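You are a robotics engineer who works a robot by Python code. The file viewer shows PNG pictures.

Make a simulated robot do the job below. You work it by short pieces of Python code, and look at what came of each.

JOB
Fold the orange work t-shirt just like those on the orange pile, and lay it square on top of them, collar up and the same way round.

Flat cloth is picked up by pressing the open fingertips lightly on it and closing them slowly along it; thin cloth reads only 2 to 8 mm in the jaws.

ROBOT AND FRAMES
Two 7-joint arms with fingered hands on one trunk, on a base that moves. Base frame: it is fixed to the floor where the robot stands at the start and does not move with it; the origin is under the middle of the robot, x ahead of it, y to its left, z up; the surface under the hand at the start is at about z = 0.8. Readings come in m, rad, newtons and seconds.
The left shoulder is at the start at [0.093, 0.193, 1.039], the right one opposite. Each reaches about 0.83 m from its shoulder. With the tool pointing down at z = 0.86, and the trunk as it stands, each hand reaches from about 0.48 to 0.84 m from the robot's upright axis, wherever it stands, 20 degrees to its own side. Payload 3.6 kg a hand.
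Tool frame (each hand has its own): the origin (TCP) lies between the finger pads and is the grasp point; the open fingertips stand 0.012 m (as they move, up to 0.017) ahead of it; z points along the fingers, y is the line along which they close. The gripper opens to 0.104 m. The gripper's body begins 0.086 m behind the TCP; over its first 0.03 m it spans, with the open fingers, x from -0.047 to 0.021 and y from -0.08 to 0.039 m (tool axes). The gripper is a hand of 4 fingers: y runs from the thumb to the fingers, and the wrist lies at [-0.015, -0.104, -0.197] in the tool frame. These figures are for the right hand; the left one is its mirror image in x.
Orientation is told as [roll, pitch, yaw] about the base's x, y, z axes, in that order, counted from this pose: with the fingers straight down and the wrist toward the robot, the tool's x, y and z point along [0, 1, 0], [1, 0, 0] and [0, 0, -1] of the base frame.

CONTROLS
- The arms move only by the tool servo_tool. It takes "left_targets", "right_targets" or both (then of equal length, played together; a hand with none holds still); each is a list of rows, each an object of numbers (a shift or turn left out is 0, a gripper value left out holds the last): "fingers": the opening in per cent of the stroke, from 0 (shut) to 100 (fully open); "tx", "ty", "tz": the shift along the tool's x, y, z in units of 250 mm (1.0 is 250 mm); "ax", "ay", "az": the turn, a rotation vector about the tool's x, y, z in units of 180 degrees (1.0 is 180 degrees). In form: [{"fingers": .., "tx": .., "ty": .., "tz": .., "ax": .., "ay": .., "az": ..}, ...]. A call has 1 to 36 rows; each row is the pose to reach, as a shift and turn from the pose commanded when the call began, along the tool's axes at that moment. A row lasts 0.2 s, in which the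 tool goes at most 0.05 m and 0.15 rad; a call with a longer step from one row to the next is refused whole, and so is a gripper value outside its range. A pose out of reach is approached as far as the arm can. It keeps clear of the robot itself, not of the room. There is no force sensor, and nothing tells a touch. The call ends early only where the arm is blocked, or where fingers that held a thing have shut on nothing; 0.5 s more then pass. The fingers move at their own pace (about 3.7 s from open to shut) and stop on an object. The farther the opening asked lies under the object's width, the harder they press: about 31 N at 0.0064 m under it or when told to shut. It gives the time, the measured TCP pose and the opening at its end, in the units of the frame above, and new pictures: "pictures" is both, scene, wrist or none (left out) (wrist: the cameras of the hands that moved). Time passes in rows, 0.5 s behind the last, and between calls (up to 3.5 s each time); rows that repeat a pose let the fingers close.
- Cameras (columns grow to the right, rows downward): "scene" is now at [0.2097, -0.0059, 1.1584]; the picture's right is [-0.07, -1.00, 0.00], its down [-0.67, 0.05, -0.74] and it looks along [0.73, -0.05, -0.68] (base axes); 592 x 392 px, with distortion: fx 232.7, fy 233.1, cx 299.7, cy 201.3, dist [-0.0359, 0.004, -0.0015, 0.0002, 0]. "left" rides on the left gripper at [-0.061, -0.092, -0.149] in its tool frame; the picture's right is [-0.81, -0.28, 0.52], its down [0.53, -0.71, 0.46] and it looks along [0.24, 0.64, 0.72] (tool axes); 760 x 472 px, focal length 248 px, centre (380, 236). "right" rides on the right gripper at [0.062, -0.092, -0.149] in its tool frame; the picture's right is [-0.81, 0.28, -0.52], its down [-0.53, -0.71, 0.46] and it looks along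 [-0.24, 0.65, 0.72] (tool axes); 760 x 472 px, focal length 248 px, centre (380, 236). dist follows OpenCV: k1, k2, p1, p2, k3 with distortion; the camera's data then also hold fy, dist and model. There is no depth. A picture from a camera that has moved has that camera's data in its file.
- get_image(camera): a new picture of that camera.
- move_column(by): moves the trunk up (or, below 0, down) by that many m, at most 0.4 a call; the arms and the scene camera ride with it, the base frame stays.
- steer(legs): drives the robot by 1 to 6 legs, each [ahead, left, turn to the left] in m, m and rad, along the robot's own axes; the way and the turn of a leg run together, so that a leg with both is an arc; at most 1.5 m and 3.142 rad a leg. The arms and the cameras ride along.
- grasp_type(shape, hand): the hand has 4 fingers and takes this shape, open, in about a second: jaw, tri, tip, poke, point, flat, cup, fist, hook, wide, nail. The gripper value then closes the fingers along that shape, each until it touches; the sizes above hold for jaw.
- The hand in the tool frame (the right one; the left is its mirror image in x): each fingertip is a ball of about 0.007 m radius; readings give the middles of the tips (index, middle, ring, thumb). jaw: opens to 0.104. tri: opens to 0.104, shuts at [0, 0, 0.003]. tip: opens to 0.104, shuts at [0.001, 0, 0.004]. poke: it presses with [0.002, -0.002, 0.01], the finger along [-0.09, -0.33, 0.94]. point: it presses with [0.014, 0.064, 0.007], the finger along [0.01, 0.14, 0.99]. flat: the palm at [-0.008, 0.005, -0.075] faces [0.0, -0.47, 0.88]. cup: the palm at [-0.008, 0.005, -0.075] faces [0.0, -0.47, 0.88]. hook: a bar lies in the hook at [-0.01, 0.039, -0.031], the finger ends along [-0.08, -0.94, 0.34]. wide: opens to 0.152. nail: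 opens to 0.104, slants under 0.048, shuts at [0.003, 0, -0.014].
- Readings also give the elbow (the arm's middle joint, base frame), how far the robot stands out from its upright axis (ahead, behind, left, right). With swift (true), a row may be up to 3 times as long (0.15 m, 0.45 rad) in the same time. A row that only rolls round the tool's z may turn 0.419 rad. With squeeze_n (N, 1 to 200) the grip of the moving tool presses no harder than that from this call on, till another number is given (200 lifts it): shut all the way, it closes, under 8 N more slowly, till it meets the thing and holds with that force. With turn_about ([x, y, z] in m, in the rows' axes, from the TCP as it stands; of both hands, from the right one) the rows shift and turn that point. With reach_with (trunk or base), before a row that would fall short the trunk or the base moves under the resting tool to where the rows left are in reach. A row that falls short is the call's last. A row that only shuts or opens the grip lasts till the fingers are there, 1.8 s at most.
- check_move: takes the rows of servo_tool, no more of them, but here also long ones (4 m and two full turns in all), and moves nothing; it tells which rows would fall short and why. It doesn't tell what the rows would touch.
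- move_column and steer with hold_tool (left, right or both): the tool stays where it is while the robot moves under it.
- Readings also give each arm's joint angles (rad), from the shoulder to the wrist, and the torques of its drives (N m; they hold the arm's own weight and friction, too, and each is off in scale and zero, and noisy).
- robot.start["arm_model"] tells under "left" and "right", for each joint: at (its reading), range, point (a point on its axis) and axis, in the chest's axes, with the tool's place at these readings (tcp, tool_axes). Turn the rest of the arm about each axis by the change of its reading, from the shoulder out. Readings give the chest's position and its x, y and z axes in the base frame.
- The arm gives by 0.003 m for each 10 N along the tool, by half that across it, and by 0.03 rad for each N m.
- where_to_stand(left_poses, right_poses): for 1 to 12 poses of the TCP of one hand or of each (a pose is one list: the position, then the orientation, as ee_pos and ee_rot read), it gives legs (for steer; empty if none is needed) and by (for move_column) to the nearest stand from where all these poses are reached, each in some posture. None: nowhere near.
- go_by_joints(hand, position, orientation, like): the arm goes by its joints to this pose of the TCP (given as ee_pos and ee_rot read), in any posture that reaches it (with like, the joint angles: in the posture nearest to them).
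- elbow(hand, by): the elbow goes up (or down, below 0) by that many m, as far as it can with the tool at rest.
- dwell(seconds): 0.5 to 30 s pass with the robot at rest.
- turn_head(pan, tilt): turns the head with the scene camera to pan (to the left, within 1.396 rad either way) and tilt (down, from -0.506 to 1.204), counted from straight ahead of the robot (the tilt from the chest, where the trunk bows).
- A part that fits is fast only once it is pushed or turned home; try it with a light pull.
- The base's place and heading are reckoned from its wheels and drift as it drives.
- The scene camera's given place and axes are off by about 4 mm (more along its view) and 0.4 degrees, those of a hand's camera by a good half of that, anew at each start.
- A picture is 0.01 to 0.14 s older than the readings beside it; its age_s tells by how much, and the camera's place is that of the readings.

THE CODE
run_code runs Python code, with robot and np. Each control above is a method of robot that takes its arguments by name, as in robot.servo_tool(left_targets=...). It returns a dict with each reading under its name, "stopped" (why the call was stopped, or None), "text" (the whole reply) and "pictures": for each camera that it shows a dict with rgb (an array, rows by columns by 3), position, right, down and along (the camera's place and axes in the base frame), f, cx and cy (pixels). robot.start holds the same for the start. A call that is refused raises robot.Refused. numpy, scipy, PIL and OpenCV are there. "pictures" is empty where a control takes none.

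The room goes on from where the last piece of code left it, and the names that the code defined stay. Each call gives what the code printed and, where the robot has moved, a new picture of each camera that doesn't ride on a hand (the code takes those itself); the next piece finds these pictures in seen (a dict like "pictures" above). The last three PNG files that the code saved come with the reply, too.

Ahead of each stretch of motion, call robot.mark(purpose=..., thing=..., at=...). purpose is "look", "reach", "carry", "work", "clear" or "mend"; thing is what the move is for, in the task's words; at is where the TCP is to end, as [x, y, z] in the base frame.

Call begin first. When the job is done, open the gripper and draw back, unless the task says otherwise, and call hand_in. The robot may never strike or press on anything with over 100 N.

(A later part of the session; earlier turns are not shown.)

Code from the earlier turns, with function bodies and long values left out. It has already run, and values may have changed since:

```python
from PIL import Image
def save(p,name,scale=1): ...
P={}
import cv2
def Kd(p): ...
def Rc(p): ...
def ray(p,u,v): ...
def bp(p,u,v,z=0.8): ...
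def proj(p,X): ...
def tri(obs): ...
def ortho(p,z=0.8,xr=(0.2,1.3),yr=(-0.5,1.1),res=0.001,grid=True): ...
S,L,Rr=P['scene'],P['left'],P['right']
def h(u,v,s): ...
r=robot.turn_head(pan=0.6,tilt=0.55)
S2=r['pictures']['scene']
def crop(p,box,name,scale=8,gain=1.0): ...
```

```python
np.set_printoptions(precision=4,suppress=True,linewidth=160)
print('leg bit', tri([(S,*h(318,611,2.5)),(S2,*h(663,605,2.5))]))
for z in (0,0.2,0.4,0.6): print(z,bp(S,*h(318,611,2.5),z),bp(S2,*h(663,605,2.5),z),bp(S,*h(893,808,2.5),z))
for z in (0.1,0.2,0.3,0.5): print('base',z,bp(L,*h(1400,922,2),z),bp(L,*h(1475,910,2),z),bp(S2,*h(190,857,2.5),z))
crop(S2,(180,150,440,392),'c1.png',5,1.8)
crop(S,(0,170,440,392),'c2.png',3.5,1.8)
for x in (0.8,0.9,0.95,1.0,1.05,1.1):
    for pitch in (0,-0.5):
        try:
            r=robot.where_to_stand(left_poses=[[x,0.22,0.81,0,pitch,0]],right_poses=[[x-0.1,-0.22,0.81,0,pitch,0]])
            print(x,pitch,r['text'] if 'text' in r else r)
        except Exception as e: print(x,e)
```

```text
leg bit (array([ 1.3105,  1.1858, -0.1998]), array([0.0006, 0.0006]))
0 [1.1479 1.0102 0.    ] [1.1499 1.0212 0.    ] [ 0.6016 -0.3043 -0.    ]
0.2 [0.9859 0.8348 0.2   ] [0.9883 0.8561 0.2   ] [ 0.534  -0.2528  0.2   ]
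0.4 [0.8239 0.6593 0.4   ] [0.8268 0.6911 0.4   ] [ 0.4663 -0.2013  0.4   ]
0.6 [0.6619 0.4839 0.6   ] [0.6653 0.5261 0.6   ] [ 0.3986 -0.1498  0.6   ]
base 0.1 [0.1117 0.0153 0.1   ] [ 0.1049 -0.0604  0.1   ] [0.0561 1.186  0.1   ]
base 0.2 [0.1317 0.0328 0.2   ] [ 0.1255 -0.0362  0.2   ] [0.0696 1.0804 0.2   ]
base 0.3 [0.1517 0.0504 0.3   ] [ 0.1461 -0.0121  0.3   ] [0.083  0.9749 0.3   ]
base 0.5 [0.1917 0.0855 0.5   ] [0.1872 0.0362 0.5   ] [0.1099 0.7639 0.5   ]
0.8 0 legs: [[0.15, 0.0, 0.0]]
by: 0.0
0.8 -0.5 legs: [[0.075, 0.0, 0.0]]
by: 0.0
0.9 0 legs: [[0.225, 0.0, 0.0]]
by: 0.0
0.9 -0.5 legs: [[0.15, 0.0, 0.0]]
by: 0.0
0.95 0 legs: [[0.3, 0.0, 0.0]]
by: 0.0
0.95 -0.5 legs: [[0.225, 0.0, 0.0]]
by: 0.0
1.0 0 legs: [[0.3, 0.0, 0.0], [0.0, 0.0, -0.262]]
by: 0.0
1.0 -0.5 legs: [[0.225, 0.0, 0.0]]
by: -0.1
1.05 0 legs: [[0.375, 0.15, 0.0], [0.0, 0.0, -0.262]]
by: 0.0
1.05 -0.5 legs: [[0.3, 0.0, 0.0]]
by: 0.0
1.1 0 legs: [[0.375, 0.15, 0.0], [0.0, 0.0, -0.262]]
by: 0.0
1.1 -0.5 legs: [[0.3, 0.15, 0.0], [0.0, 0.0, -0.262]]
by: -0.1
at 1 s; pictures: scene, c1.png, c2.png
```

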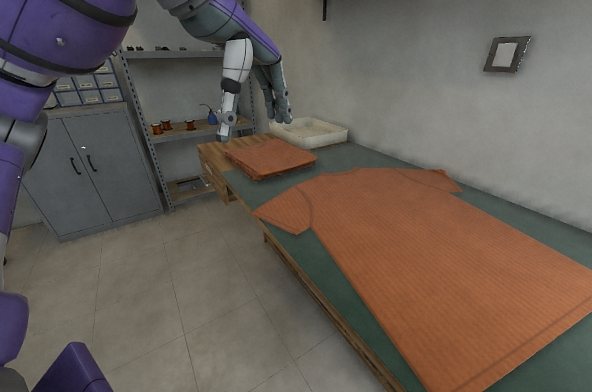

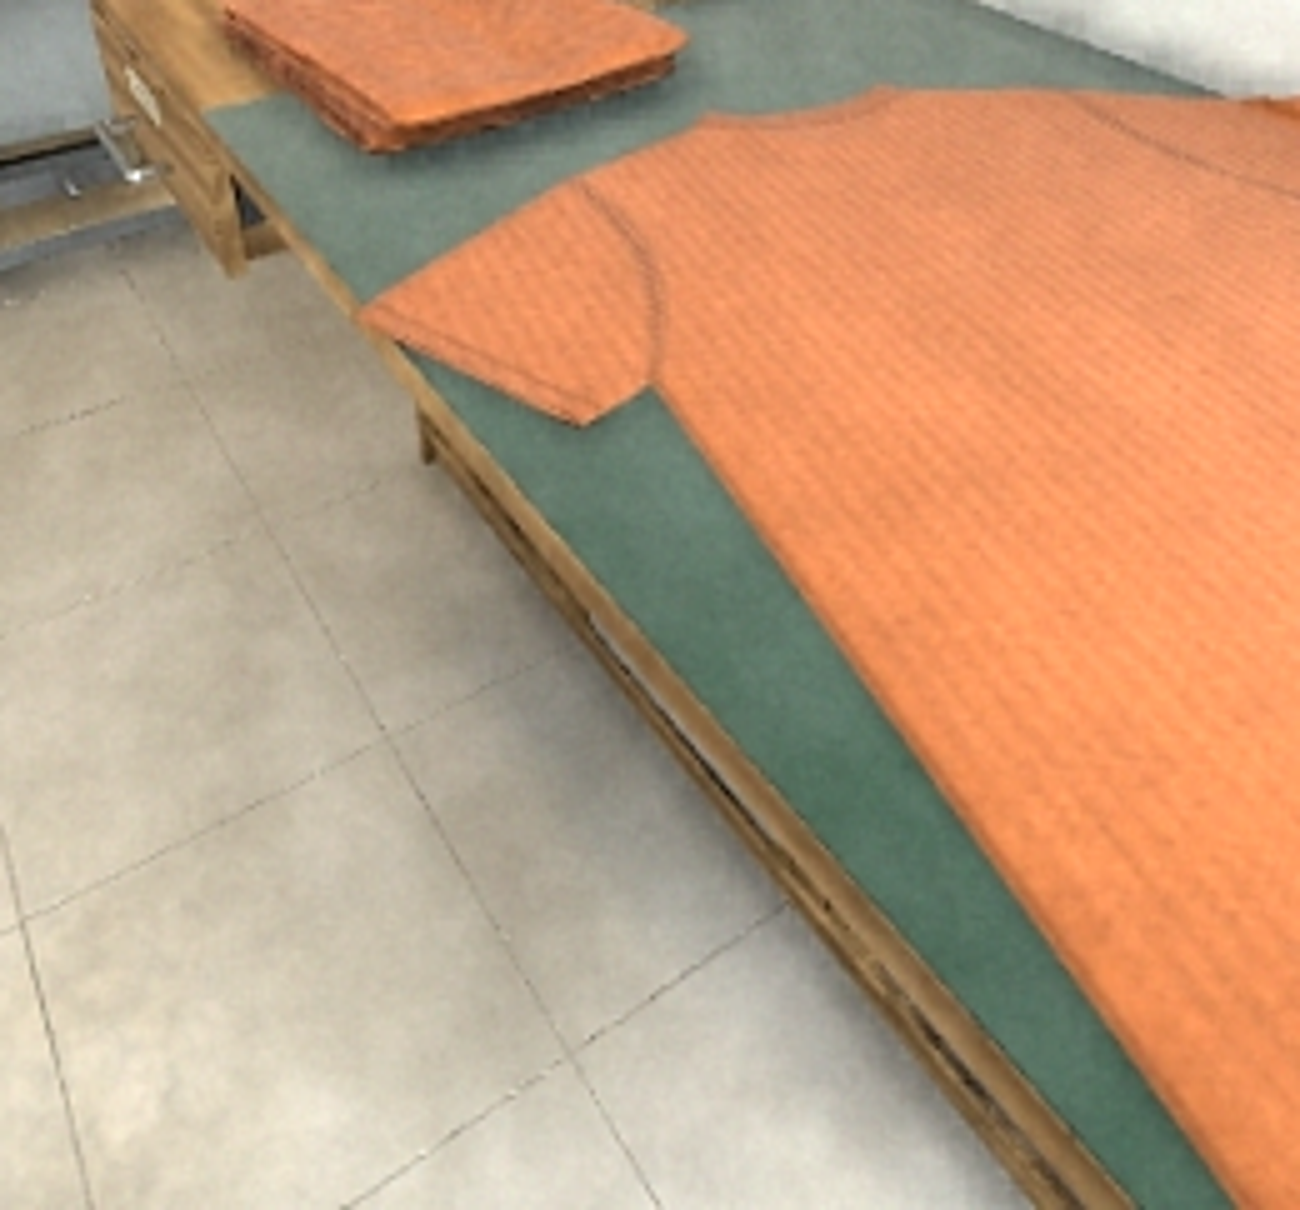

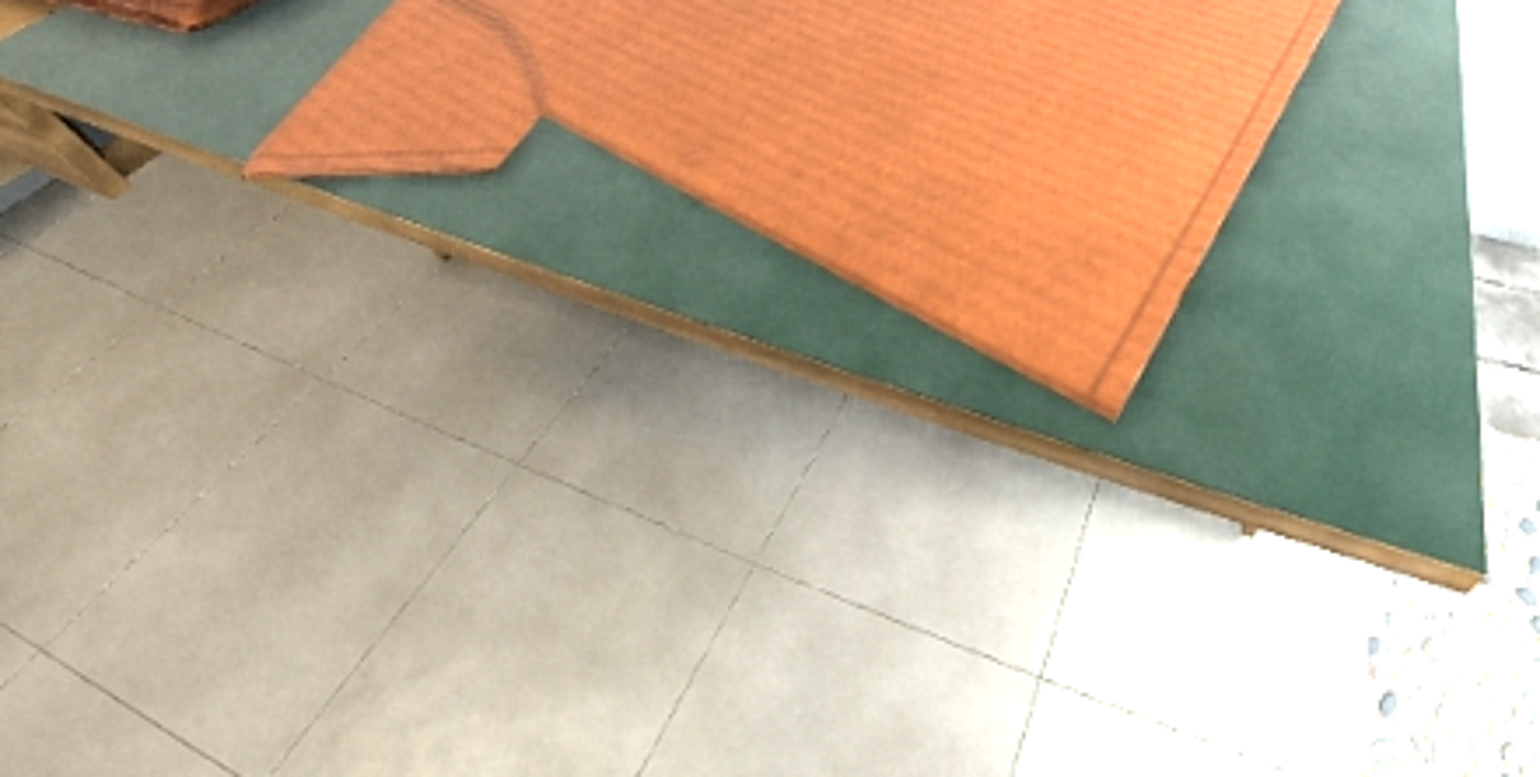

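```python
from scipy.spatial.transform import Rotation as Rot
from scipy.optimize import least_squares
AM=robot.start['arm_model']
R0=np.array([[0,1,0],[1,0,0],[0,0,-1.]]).T   # columns tool x,y,z
def rpy2R(rpy): return Rot.from_euler('xyz',rpy).as_matrix()@R0
def R2rpy(R): return Rot.from_matrix(R@R0.T).as_euler('xyz')
def rodr(a,t):
    K=np.array([[0,-a[2],a[1]],[a[2],0,-a[0]],[-a[1],a[0],0]]);return np.eye(3)+np.sin(t)*K+(1-np.cos(t))*K@K
MD={}
for s in('left','right'):
    m=AM[s];ax=np.array(m['axis']);ax/=np.linalg.norm(ax,axis=1)[:,None]
    U,_,V=np.linalg.svd(np.array(m['tool_axes']).T)
    MD[s]=dict(at=np.array(m['at']),rg=np.array(m['range']),pt=np.array(m['point']),ax=ax,tcp=np.array(m['tcp']),R=U@V)
def fk(s,q,jac=False):
    m=MD[s];R=np.eye(3);t=np.zeros(3);P_=[];A_=[]
    for i in range(7):
        P_.append(R@m['pt'][i]+t);A_.append(R@m['ax'][i])
        Ri=rodr(m['ax'][i],q[i]-m['at'][i]);ti=m['pt'][i]-Ri@m['pt'][i]
        t=R@ti+t;R=R@Ri
    p=R@m['tcp']+t;Rt=R@m['R']
    if jac:
        P_=np.array(P_);A_=np.array(A_)
        return p,Rt,np.vstack([np.cross(A_,p-P_).T,A_.T]),P_
    return p,Rt
def chest_of(r): return np.array(r['chest position']),np.array(r['chest axes']).T
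def ik(s,p,R,q0,chest,margin=0.05,it=60):
    cp,cR=chest;pc=cR.T@(np.array(p)-cp);Rc_=cR.T@R
    m=MD[s];lo=m['rg'][:,0]+margin;hi=m['rg'][:,1]-margin;q=np.clip(np.array(q0,float),lo,hi)
    W=np.array([1,1,1,.3,.3,.3])
    for k in range(it):
        pp,RR,J,_=fk(s,q,True)
        e=np.r_[pc-pp,Rot.from_matrix(Rc_@RR.T).as_rotvec()]*W
        if np.linalg.norm(e)<2e-4:break
        J=J*W[:,None];free=np.ones(7,bool)
        for _ in range(3):
            Jf=J*free
            dq=Jf.T@np.linalg.solve(Jf@Jf.T+4e-4*np.eye(6),e)
            bad=((q<=lo+1e-9)&(dq<0))|((q>=hi-1e-9)&(dq>0))
            if not bad.any():break
            free&=~bad
        q=np.clip(q+dq*min(1,0.4/max(np.abs(dq).max(),1e-9)),lo,hi)
    return q,np.linalg.norm(e)
ch0=chest_of(robot.start)
for s in('left','right'):
    p,R=fk(s,np.array(robot.start[s+'_joint angles']));print(ch0[0]+ch0[1]@p,R2rpy(ch0[1]@R))
def wsmap(s,z,rpy,chest,ys=np.arange(0.5,-0.51,-0.1),xs=np.arange(0.95,0.24,-0.05)):
    print(s,'z',z,'rpy',rpy);print('     ',' '.join('%4.1f'%y for y in ys))
    for x in xs:
        row=[]
        for y in ys:
            q,e=ik(s,[x,y,z],rpy2R(rpy),MD[s]['at'],chest,it=40)
            row.append('  # ' if e<1e-3 else '  . ')
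        print('%.2f '%x,' '.join(row))
import time;t=time.time()
wsmap('left',0.815,[0,0,0],ch0);wsmap('left',0.815,[0,-0.4,0],ch0);wsmap('left',0.815,[0,0,-0.8],ch0);wsmap('left',0.815,[0,0,0.8],ch0)
print(time.time()-t)
```

```text
[0.4325 0.2772 1.0974] [0.0014 0.0021 0.0003]
[ 0.4823 -0.1498  1.0297] [-0.0011 -0.0001  0.0018]
left z 0.815 rpy [0, 0, 0]
       0.5  0.4  0.3  0.2  0.1  0.0 -0.1 -0.2 -0.3 -0.4 -0.5
0.95    .    .    .    .    .    .    .    .    .    .    . 
0.90    .    .    .    .    .    .    .    .    .    .    . 
0.85    .    .    .    .    .    .    .    .    .    .    . 
0.80    .    .    .    #    .    .    .    .    .    .    . 
0.75    .    #    #    #    #    #    .    .    .    .    . 
0.70    #    #    #    #    #    #    #    .    .    .    . 
0.65    #    #    #    #    #    #    #    .    .    .    . 
0.60    #    #    #    #    #    #    #    #    .    .    . 
0.55    #    #    #    #    #    #    #    #    .    .    . 
0.50    #    #    #    #    #    #    #    #    .    .    . 
0.45    #    #    #    #    #    #    #    #    .    .    . 
0.40    #    #    .    .    .    #    #    #    .    .    . 
0.35    #    #    .    .    .    .    #    #    .    .    . 
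0.30    #    .    .    .    .    .    #    .    .    .    . 
0.25    #    .    .    .    .    .    #    .    .    .    . 
left z 0.815 rpy [0, -0.4, 0]
       0.5  0.4  0.3  0.2  0.1  0.0 -0.1 -0.2 -0.3 -0.4 -0.5
0.95    .    .    .    .    .    .    .    .    .    .    . 
0.90    .    .    .    .    .    .    .    .    .    .    . 
0.85    .    .    #    #    #    .    .    .    .    .    . 
0.80    .    #    #    #    #    #    .    .    .    .    . 
0.75    #    #    #    #    #    #    #    .    .    .    . 
0.70    #    #    #    #    #    #    #    #    .    .    . 
0.65    #    #    #    #    #    #    #    #    .    .    . 
0.60    #    #    #    #    #    #    #    #    .    .    . 
0.55    #    #    #    #    #    #    #    #    .    .    . 
0.50    #    #    #    .    #    #    #    #    .    .    . 
0.45    #    #    .    .    .    #    #    #    .    .    . 
0.40    #    #    .    .    .    .    #    .    .    .    . 
0.35    #    .    .    .    .    .    #    .    .    .    . 
0.30    #    .    .    .    .    .    .    .    .    .    . 
0.25    .    .    .    .    .    .    .    .    .    .    . 
left z 0.815 rpy [0, 0, -0.8]
       0.5  0.4  0.3  0.2  0.1  0.0 -0.1 -0.2 -0.3 -0.4 -0.5
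0.95    .    .    .    .    .    .    .    .    .    .    . 
0.90    .    .    .    .    .    .    .    .    .    .    . 
0.85    .    .    .    .    .    .    .    .    .    .    . 
0.80    .    .    .    .    .    .    .    .    .    .    . 
0.75    .    .    .    #    #    .    .    .    .    .    . 
0.70    .    .    #    #    #    #    #    .    .    .    . 
0.65    .    #    #    #    #    #    #    #    .    .    . 
0.60    #    #    #    #    #    #    #    #    .    .    . 
0.55    #    #    #    #    #    #    #    #    .    .    . 
0.50    #    #    #    #    #    #    #    #    #    .    . 
0.45    #    #    #    #    #    #    #    #    #    .    . 
0.40    #    #    #    #    .    #    #    #    #    .    . 
0.35    #    #    #    .    .    .    #    #    #    .    . 
0.30    #    #    .    .    .    .    #    #    .    .    . 
0.25    #    #    .    .    .    .    .    #    .    .    . 
left z 0.815 rpy [0, 0, 0.8]
       0.5  0.4  0.3  0.2  0.1  0.0 -0.1 -0.2 -0.3 -0.4 -0.5
0.95    .    .    .    .    .    .    .    .    .    .    . 
0.90    .    .    .    .    .    .    .    .    .    .    . 
0.85    .    .    .    .    .    .    .    .    .    .    . 
0.80    .    .    .    .    .    .    .    .    .    .    . 
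0.75    .    #    #    #    #    .    .    .    .    .    . 
0.70    #    #    #    #    #    #    .    .    .    .    . 
0.65    #    #    #    #    #    #    .    .    .    .    . 
0.60    #    #    #    #    #    #    #    .    .    .    . 
0.55    #    #    #    #    #    #    #    .    .    .    . 
0.50    #    #    #    #    #    #    #    .    .    .    . 
0.45    #    #    #    #    #    #    #    .    .    .    . 
0.40    #    #    .    .    #    #    #    .    .    .    . 
0.35    #    .    .    .    .    .    #    .    .    .    . 
0.30    #    .    .    .    .    .    .    .    .    .    . 
0.25    #    .    .    .    .    .    .    .    .    .    . 
4.273364305496216
at 1 s; pictures: none, as the robot has not moved
```

```python
print([bp(S2,*h(u,v,2.5),0) for u,v in[(150,603),(410,535),(10,660)]])
robot.mark(purpose='look',thing='orange work t-shirt',at=[0.4324,0.2771,1.0976])
r=robot.turn_head(pan=0.2,tilt=1.08)
S3=r['pictures']['scene']
print({k:v for k,v in S3.items() if k!='rgb'})
save(S3,'scene.png',2.5)
crop(L,(640,400,760,472),'c1.png',8,1.3)
```

```text
[array([0.233 , 2.3357, 0.    ]), array([0.9097, 2.0186, 0.    ]), array([-0.08  ,  2.3595,  0.    ])]
{'position': array([0.1896, 0.0129, 1.133 ]), 'right': array([ 0.1984, -0.9801,  0.    ]), 'down': array([-0.8644, -0.1749, -0.4714]), 'along': array([ 0.4621,  0.0935, -0.8819]), 'f': 232.7, 'cx': 299.7, 'cy': 201.3, 'fy': 233.1, 'dist': array([-0.0359,  0.004 , -0.0015,  0.0002,  0.    ]), 'model': 'radial', 'age_s': 0.069}
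at 3 s; pictures: scene, scene.png, c1.png
```

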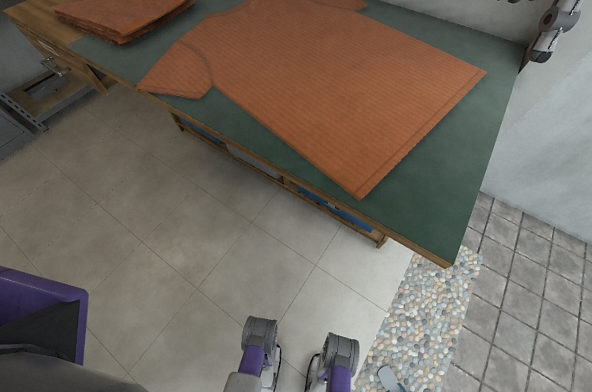

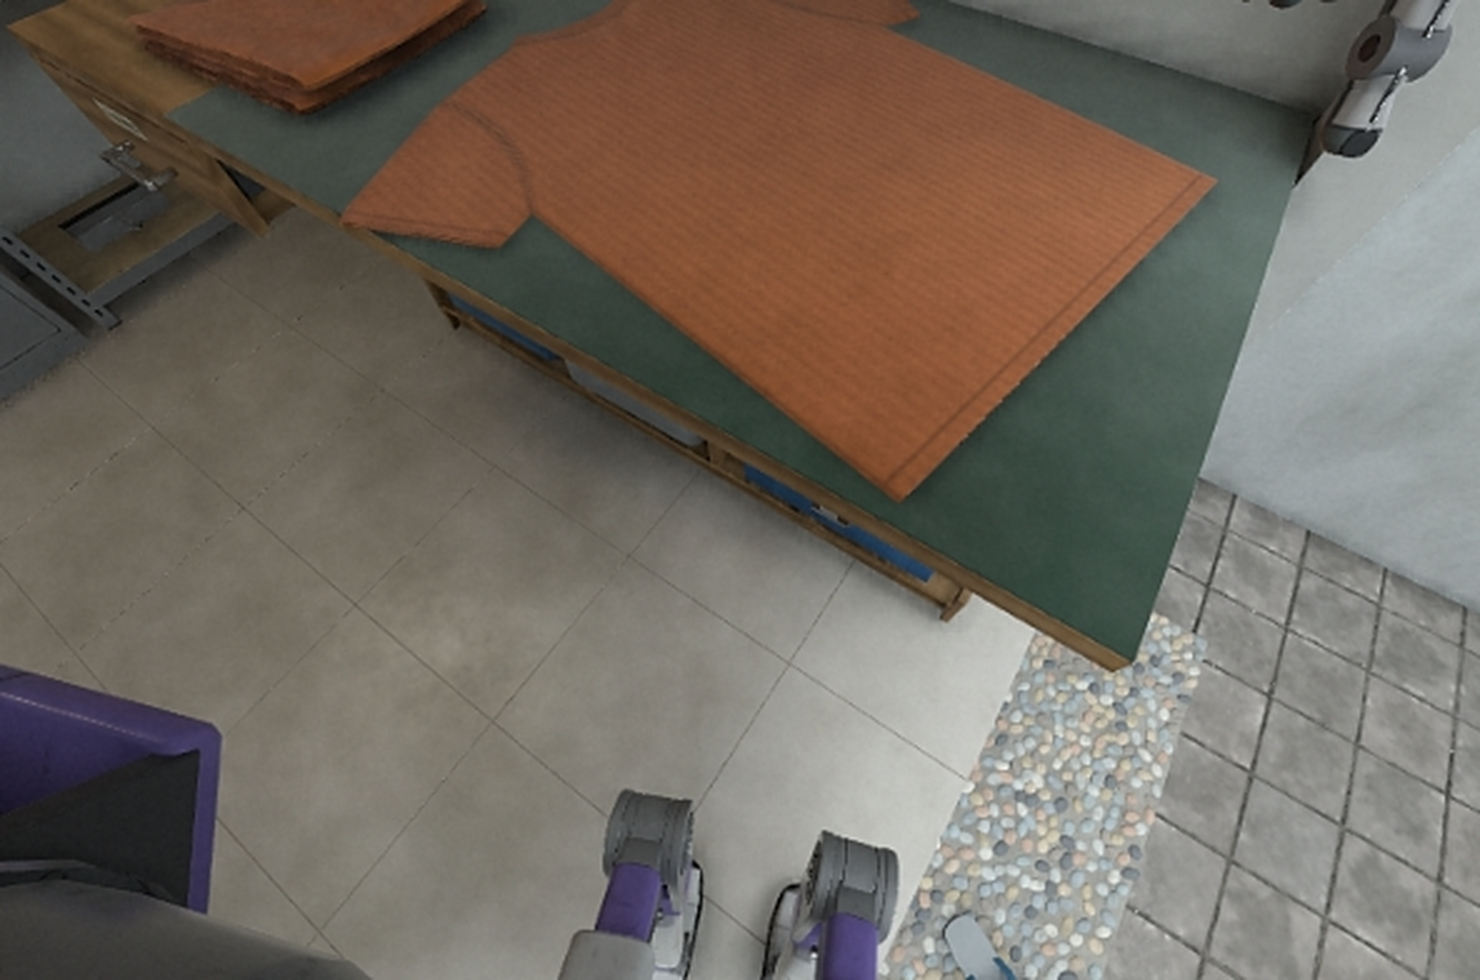

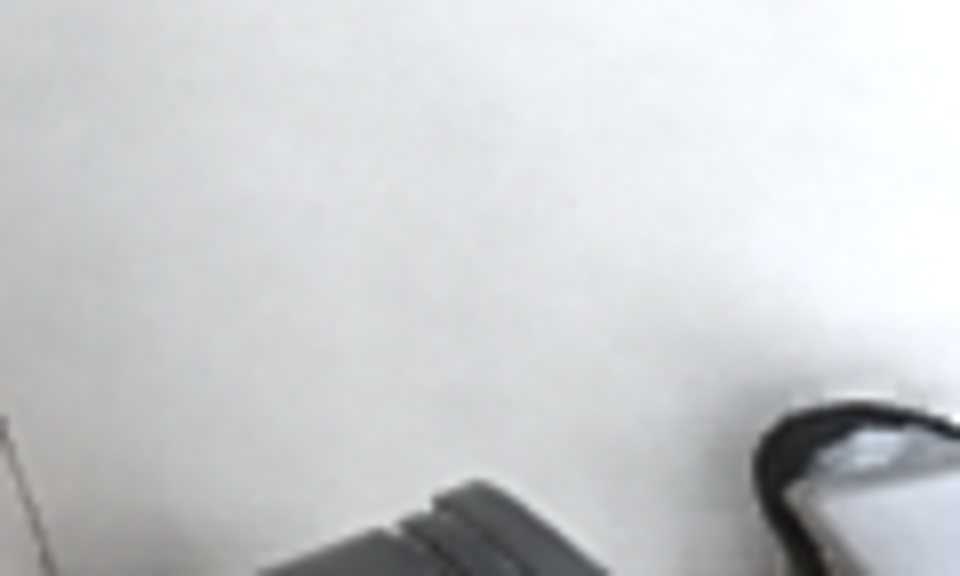

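```python
from scipy.ndimage import map_coordinates, gaussian_filter
def orangeness(p):
    a=np.asarray(p['rgb']).astype(float)
    return (a[...,0]-a[...,1])
def edge_pts(p,A,B,z,n=25,w=0.025,t0=0.12,t1=0.88):
    # A->B with the cloth on the left of the direction (seen from above); returns image points of the edge
    A=np.array(A,float);B=np.array(B,float);d=(B-A)/np.linalg.norm(B-A);nrm=np.array([d[1],-d[0]])
    o=orangeness(p);out=[]
    for t in np.linspace(t0,t1,n):
        ws=np.linspace(-w,w,101);Q=A+(B-A)*t+ws[:,None]*nrm
        uv=proj(p,np.c_[Q,np.full(len(Q),z)])
        if uv.min()<1 or uv[:,0].max()>o.shape[1]-2 or uv[:,1].max()>o.shape[0]-2: continue
        v=map_coordinates(o,[uv[:,1],uv[:,0]],order=1)
        a,b=v[:15].mean(),v[-15:].mean()
        if a<30 or b>12: continue
        k=np.where(v>(a+b)/2)[0].max()
        if k>=100: continue
        f=(v[k]-(a+b)/2)/(v[k]-v[k+1]);out.append(uv[k]*(1-f)+uv[k+1]*f)
    return np.array(out)
def fitline(Q):
    c=Q.mean(0);_,_,V=np.linalg.svd(Q-c);return c,V[0]
def inter(l1,l2):
    t=np.linalg.solve(np.c_[l1[1],-l2[1]],l2[0]-l1[0]);return l1[0]+t[0]*l1[1]
C0=dict(nh=(0.383,-0.048),fh=(0.785,-0.312),fa=(1.015,0.017),fl=(1.055,-0.017),ft=(1.175,0.07),fs=(1.11,0.23),fn=(1.04,0.335),nn=(0.90,0.43),ns=(0.765,0.46),nt=(0.563,0.468),nl=(0.562,0.305),na=(0.608,0.296))
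E=[('nh','fh'),('fh','fa'),('fa','fl'),('fl','ft'),('ft','fs'),('fs','fn'),('nn','ns'),('ns','nt'),('nt','nl'),('nl','na'),('na','nh')]
for z in (0.806,):
  for nm,p in [('S',S),('S2',S2),('S3',S3),('L',L),('R',Rr)]:
    ls={}
    for a,b in E:
        uv=edge_pts(p,C0[a],C0[b],z)
        if len(uv)>=6: ls[(a,b)]=fitline(np.array([bp(p,u,v,z)[:2] for u,v in uv]))
    out={}
    for (e1,l1) in ls.items():
        for (e2,l2) in ls.items():
            if e1[1]==e2[0] and abs(np.cross(l1[1],l2[1]))>0.4: out[e1[1]]=np.round(inter(l1,l2),3).tolist()
    print(nm,out)
Image.fromarray(ortho(S3,z=0.806)).save('o_s.png')
Image.fromarray(ortho(Rr,z=0.806)).save('o_l.png')
```

```text
S {'fh': [0.792, -0.32], 'fa': [1.022, 0.019], 'fl': [1.061, -0.025], 'ft': [1.194, 0.056], 'nt': [0.566, 0.468], 'nl': [0.562, 0.305], 'na': [0.612, 0.295], 'nh': [0.383, -0.047]}
S2 {'fh': [0.788, -0.316], 'fa': [1.018, 0.023], 'fl': [1.055, -0.02], 'ft': [1.196, 0.052], 'nt': [0.565, 0.474], 'nl': [0.56, 0.309], 'na': [0.61, 0.3], 'nh': [0.38, -0.043]}
S3 {'fh': [0.787, -0.317], 'fa': [1.015, 0.02], 'nt': [0.563, 0.466], 'nl': [0.559, 0.304], 'na': [0.609, 0.295], 'nh': [0.38, -0.046]}
L {'fh': [0.785, -0.314], 'fa': [1.007, 0.022], 'fl': [1.047, -0.018], 'ft': [1.188, 0.059], 'nl': [0.55, 0.305], 'na': [0.605, 0.297], 'nh': [0.377, -0.046]}
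R {'fh': [0.784, -0.315], 'fa': [1.009, 0.017], 'fl': [1.046, -0.025], 'ft': [1.186, 0.059], 'nh': [0.38, -0.049]}
at 3 s; pictures: o_s.png, o_l.png
```

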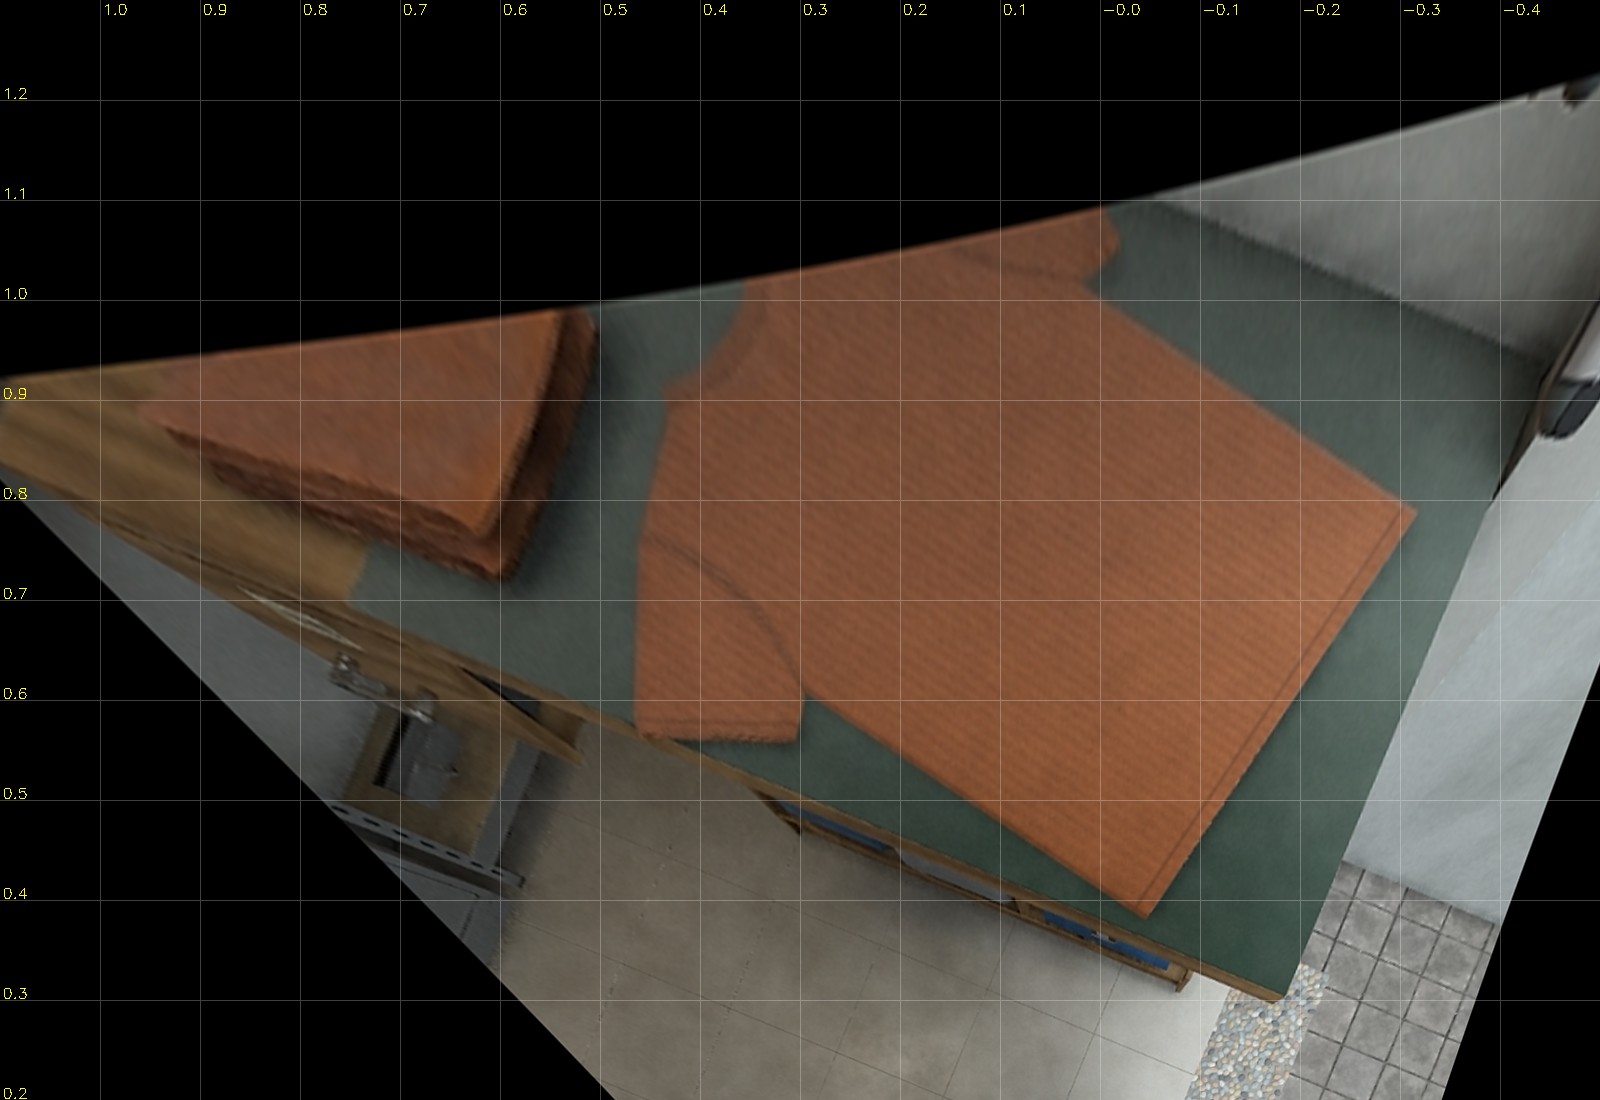

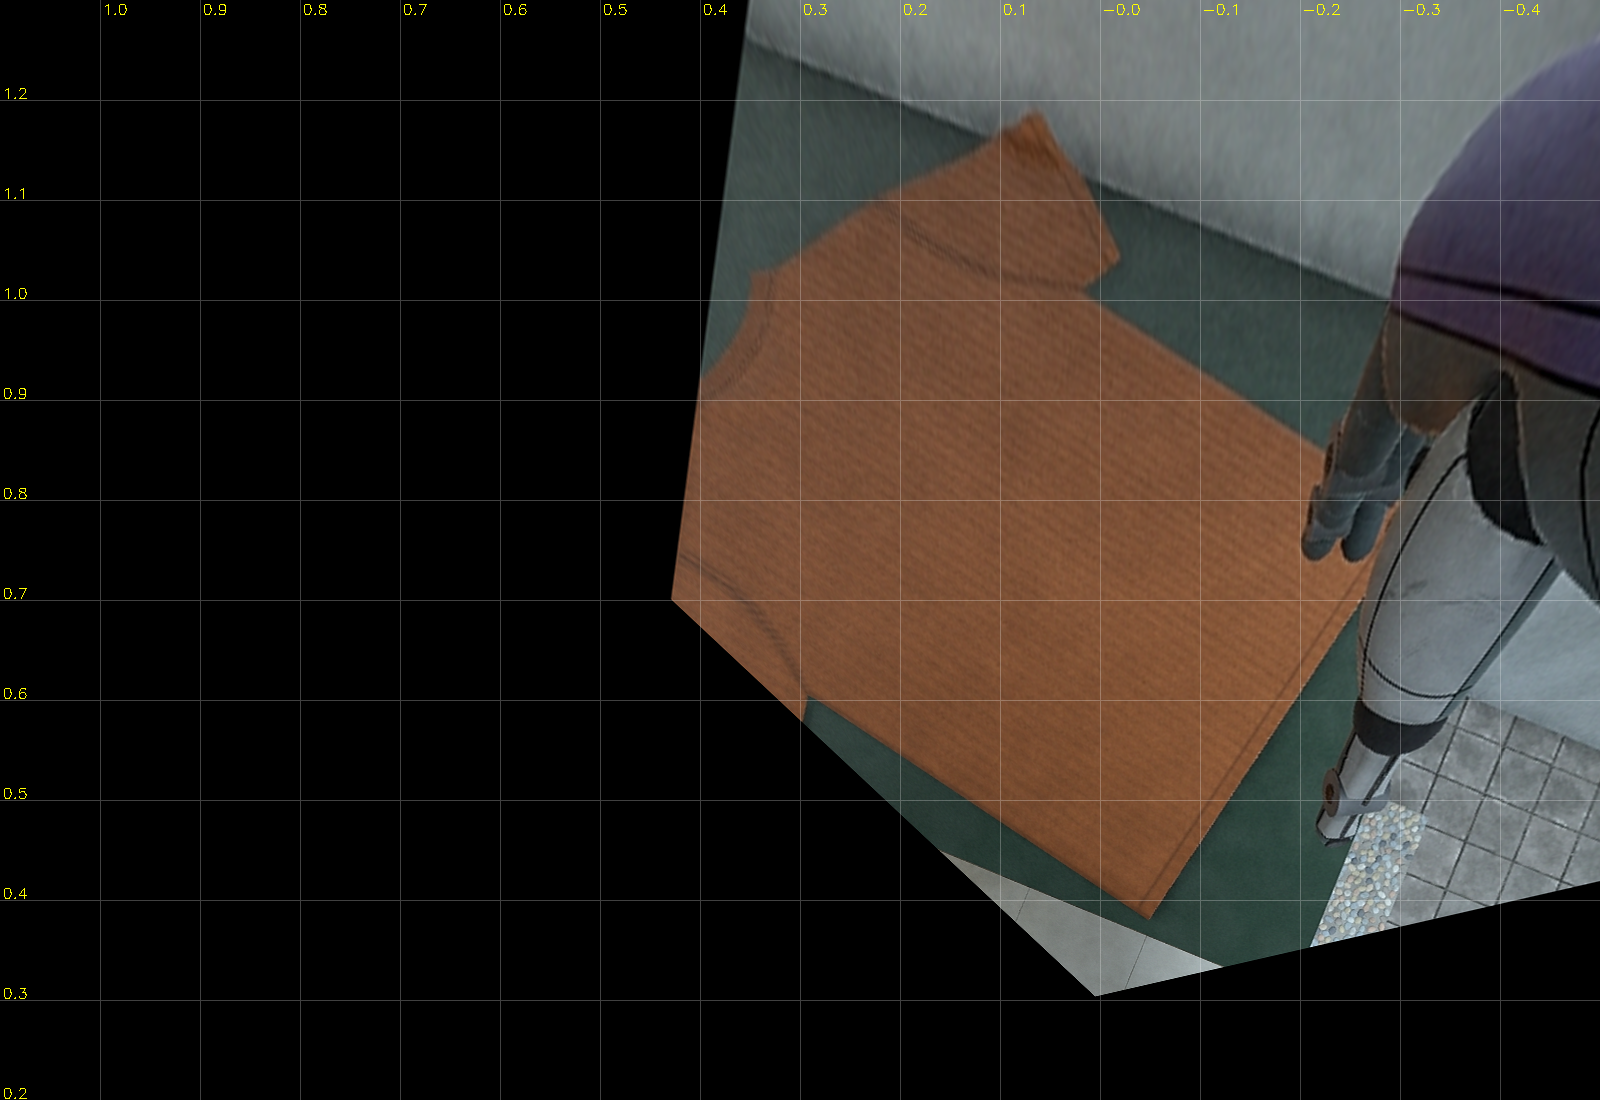

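```python
O=np.array([0.5825,-0.1805]);TH=np.arctan2(-0.553,0.833)
def rot2(t): return np.array([[np.cos(t),-np.sin(t)],[np.sin(t),np.cos(t)]])
def W(a,s,O_=None,TH_=None):
    return (O if O_ is None else O_)+rot2(TH if TH_ is None else TH_)@np.array([a,s])
def SH(xy): return rot2(-TH)@(np.array(xy)[:2]-O)
for k,v in dict(nt=(0.558,0.467),nl=(0.556,0.305),na=(0.607,0.296),nh=(0.38,-0.046),fh=(0.785,-0.315),fa=(1.01,0.02),fl=(1.047,-0.02),ns=(0.76,0.46),nn=(0.905,0.432),fn=(1.028,0.348),e1=(0.303,-0.183),e2=(0.695,0.75),w1=(1.0,-0.30),w2=(1.26,0.35)).items(): print(k,SH(v))
def chest_at(x,y,hd,ch=ch0,b0=(-0.0026,0.0007,-0.002)):
    Rz0=Rot.from_euler('z',b0[2]).as_matrix();Rz=Rot.from_euler('z',hd).as_matrix()
    return np.array([x,y,0])+Rz@(ch[0]*[1,1,1]),Rz@ch[1]
def path_ok(s,poses,chest,q0=None,margin=0.12):
    q=MD[s]['at'] if q0 is None else q0;worst=0;Q=[]
    for P_ in poses:
        q,e=ik(s,P_[:3],rpy2R(P_[3:]),q,chest,margin=margin,it=40);worst=max(worst,e);Q.append(q)
    return worst,np.array(Q)
# shirt-frame planning
Lp=[[-0.317,0.5,0.88,0,0,0],[-0.317,0.5,0.817,0,0,0],[-0.25,0.5,0.93,0,0,0],[-0.136,0.5,0.97,0,0,0],[-0.03,0.5,0.92,0,0,0],[0.02,0.5,0.83,0,0,0],[0.10,0.5,0.825,0,0,0]]
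Rp=[[-0.208,0.035,0.88,0,0,0],[-0.208,0.035,0.817,0,0,0],[-0.136,0.035,0.865,0,0,0],[-0.09,0.035,0.825,0,0,0],[-0.02,0.035,0.825,0,0,0]]
res=[]
for a0 in (-0.72,-0.69,-0.66,-0.63):
  for s0 in (0.05,0.1,0.15,0.2,0.25):
    for hd in (-0.3,-0.15,0,0.15,0.3):
        ch=chest_at(a0,s0,hd)
        e1,_=path_ok('left',Lp,ch);e2,_=path_ok('right',Rp,ch)
        res.append((max(e1,e2),a0,s0,hd,e1,e2))
res.sort()
for r_ in res[:20]: print(np.round(r_,4))
```

```text
nt [-0.3785  0.5259]
nl [-0.2906  0.3898]
na [-0.2431  0.4105]
nh [-0.2431  0.0001]
fh [ 0.2431 -0.0001]
fa [0.2453 0.4035]
fl [0.2982 0.3906]
ns [-0.2064  0.6318]
nn [-0.0701  0.6887]
fn [0.0789 0.6867]
e1 [-0.2315 -0.1567]
e2 [-0.4209  0.8374]
w1 [0.4139 0.1314]
w2 [0.271  0.8167]
[ 0.0002 -0.63    0.05    0.      0.0001  0.0002]
[ 0.0044 -0.66    0.05   -0.15    0.0044  0.0001]
[ 0.0058 -0.66    0.1    -0.15    0.0058  0.0002]
[ 0.0059 -0.66    0.1     0.      0.0059  0.0001]
[ 0.009  -0.69    0.1    -0.15    0.009   0.0001]
[ 0.0119 -0.72    0.15   -0.3     0.0119  0.0002]
[ 0.016  -0.63    0.1    -0.15    0.016   0.0001]
[ 0.0183 -0.63    0.1     0.      0.0181  0.0183]
[ 0.022  -0.69    0.15    0.      0.022   0.0001]
[ 0.0224 -0.66    0.1     0.15    0.0224  0.0223]
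[ 0.0231 -0.63    0.05    0.15    0.0231  0.0231]
[ 0.0252 -0.69    0.15   -0.3     0.0252  0.0002]
[ 0.0256 -0.69    0.1     0.      0.0256  0.0001]
[ 0.0264 -0.63    0.05   -0.15    0.0264  0.0001]
[ 0.0273 -0.69    0.15   -0.15    0.0273  0.0001]
[ 0.0278 -0.69    0.05   -0.15    0.0278  0.0002]
[ 0.0279 -0.72    0.2     0.      0.0279  0.0001]
[ 0.0285 -0.69    0.05   -0.3     0.0285  0.0001]
[ 0.0317 -0.69    0.1    -0.3     0.0317  0.0002]
[ 0.0327 -0.72    0.1    -0.15    0.0327  0.0002]
at 3 s; pictures: none, as the robot has not moved
```

```python
ch=chest_at(-0.775,0.225,0)
print(path_ok('left',Lp[:4],ch)[0],path_ok('right',Rp[:3],ch)[0])
def leg_to(cur,tgt):
    th=(tgt[2]-cur[2]+np.pi)%(2*np.pi)-np.pi
    d=rot2(-cur[2])@(np.array(tgt[:2])-np.array(cur[:2]))
    v=rot2(-th/2)@d/np.sinc(th/2/np.pi)
    return [float(v[0]),float(v[1]),float(th)]
tg=[*W(-0.775,0.225),TH]
leg=leg_to(r['robot x, y, heading'],tg);print(tg,leg)
robot.mark(purpose='reach',thing='orange work t-shirt, near sleeve and hem corner',at=[*W(-0.34,0.5),1.098])
r=robot.steer(legs=[leg])
print(r['text'])
S4=r['pictures']['scene']
L4=robot.get_image(camera='left')['pictures']['left'];R4=robot.get_image(camera='right')['pictures']['right']
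save(S4,'scene.png',2.5);save(L4,'left.png',2);save(R4,'right.png',2)
```

```text
9.773121408530754e-05 7.809846117270077e-05
[np.float64(0.0612712885214014), np.float64(0.43559303707342756), np.float64(-0.5860608584151243)] [-0.06583889778964105, 0.4409809209231686, -0.5840608584151243]
time: 7.3
left_ee_pos: [0.577, 0.4411, 1.0977]
left_ee_rot: [0.002, 0.002, -0.581]
left_grip_width: 0.1036
left_shape: jaw
left_fingertips: [[-0.0056, 0.0578, 0.0034], [0.0113, 0.0592, 0.0039], [0.0278, 0.0598, 0.0007], [0.0013, -0.06, 0.0016]]
left_joint angles: [2.733, 1.229, -1.229, 2.049, 1.649, -1.801, 0.822]
left_joint torques: [7.71, -4.8, 5.58, -2.67, -0.46, 0.42, 0.13]
left_elbow: [0.492, 0.736, 1.114]
right_ee_pos: [0.3846, 0.0563, 1.0301]
right_ee_rot: [0.0, 0.0, -0.579]
right_grip_width: 0.1036
right_shape: jaw
right_fingertips: [[0.0056, 0.0579, 0.0038], [-0.0113, 0.0584, 0.004], [-0.0278, 0.0588, 0.0006], [-0.0004, -0.0591, 0.0017]]
right_joint angles: [2.55, 0.902, -1.297, 2.128, -1.703, 1.7, -1.951]
right_joint torques: [12.23, -2.06, 5.32, -2.04, -0.41, -0.22, 0.0]
right_elbow: [0.077, -0.065, 1.121]
trunk travel left (down, up): [-0.267, 0.27]
robot x, y, heading: [0.0617, 0.4466, -0.58]
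stands out: [0.56, 0.29, 0.55, 0.49]
chest position: [0.1275, 0.4044, 1.0505]
chest axes: [[0.6775, -0.4437, -0.5866], [0.5481, 0.8364, 0.0003], [0.4905, -0.3217, 0.8099]]
head pan, tilt: [0.199, 1.08]
at 7 s; pictures: scene, scene.png, left.png, right.png
```

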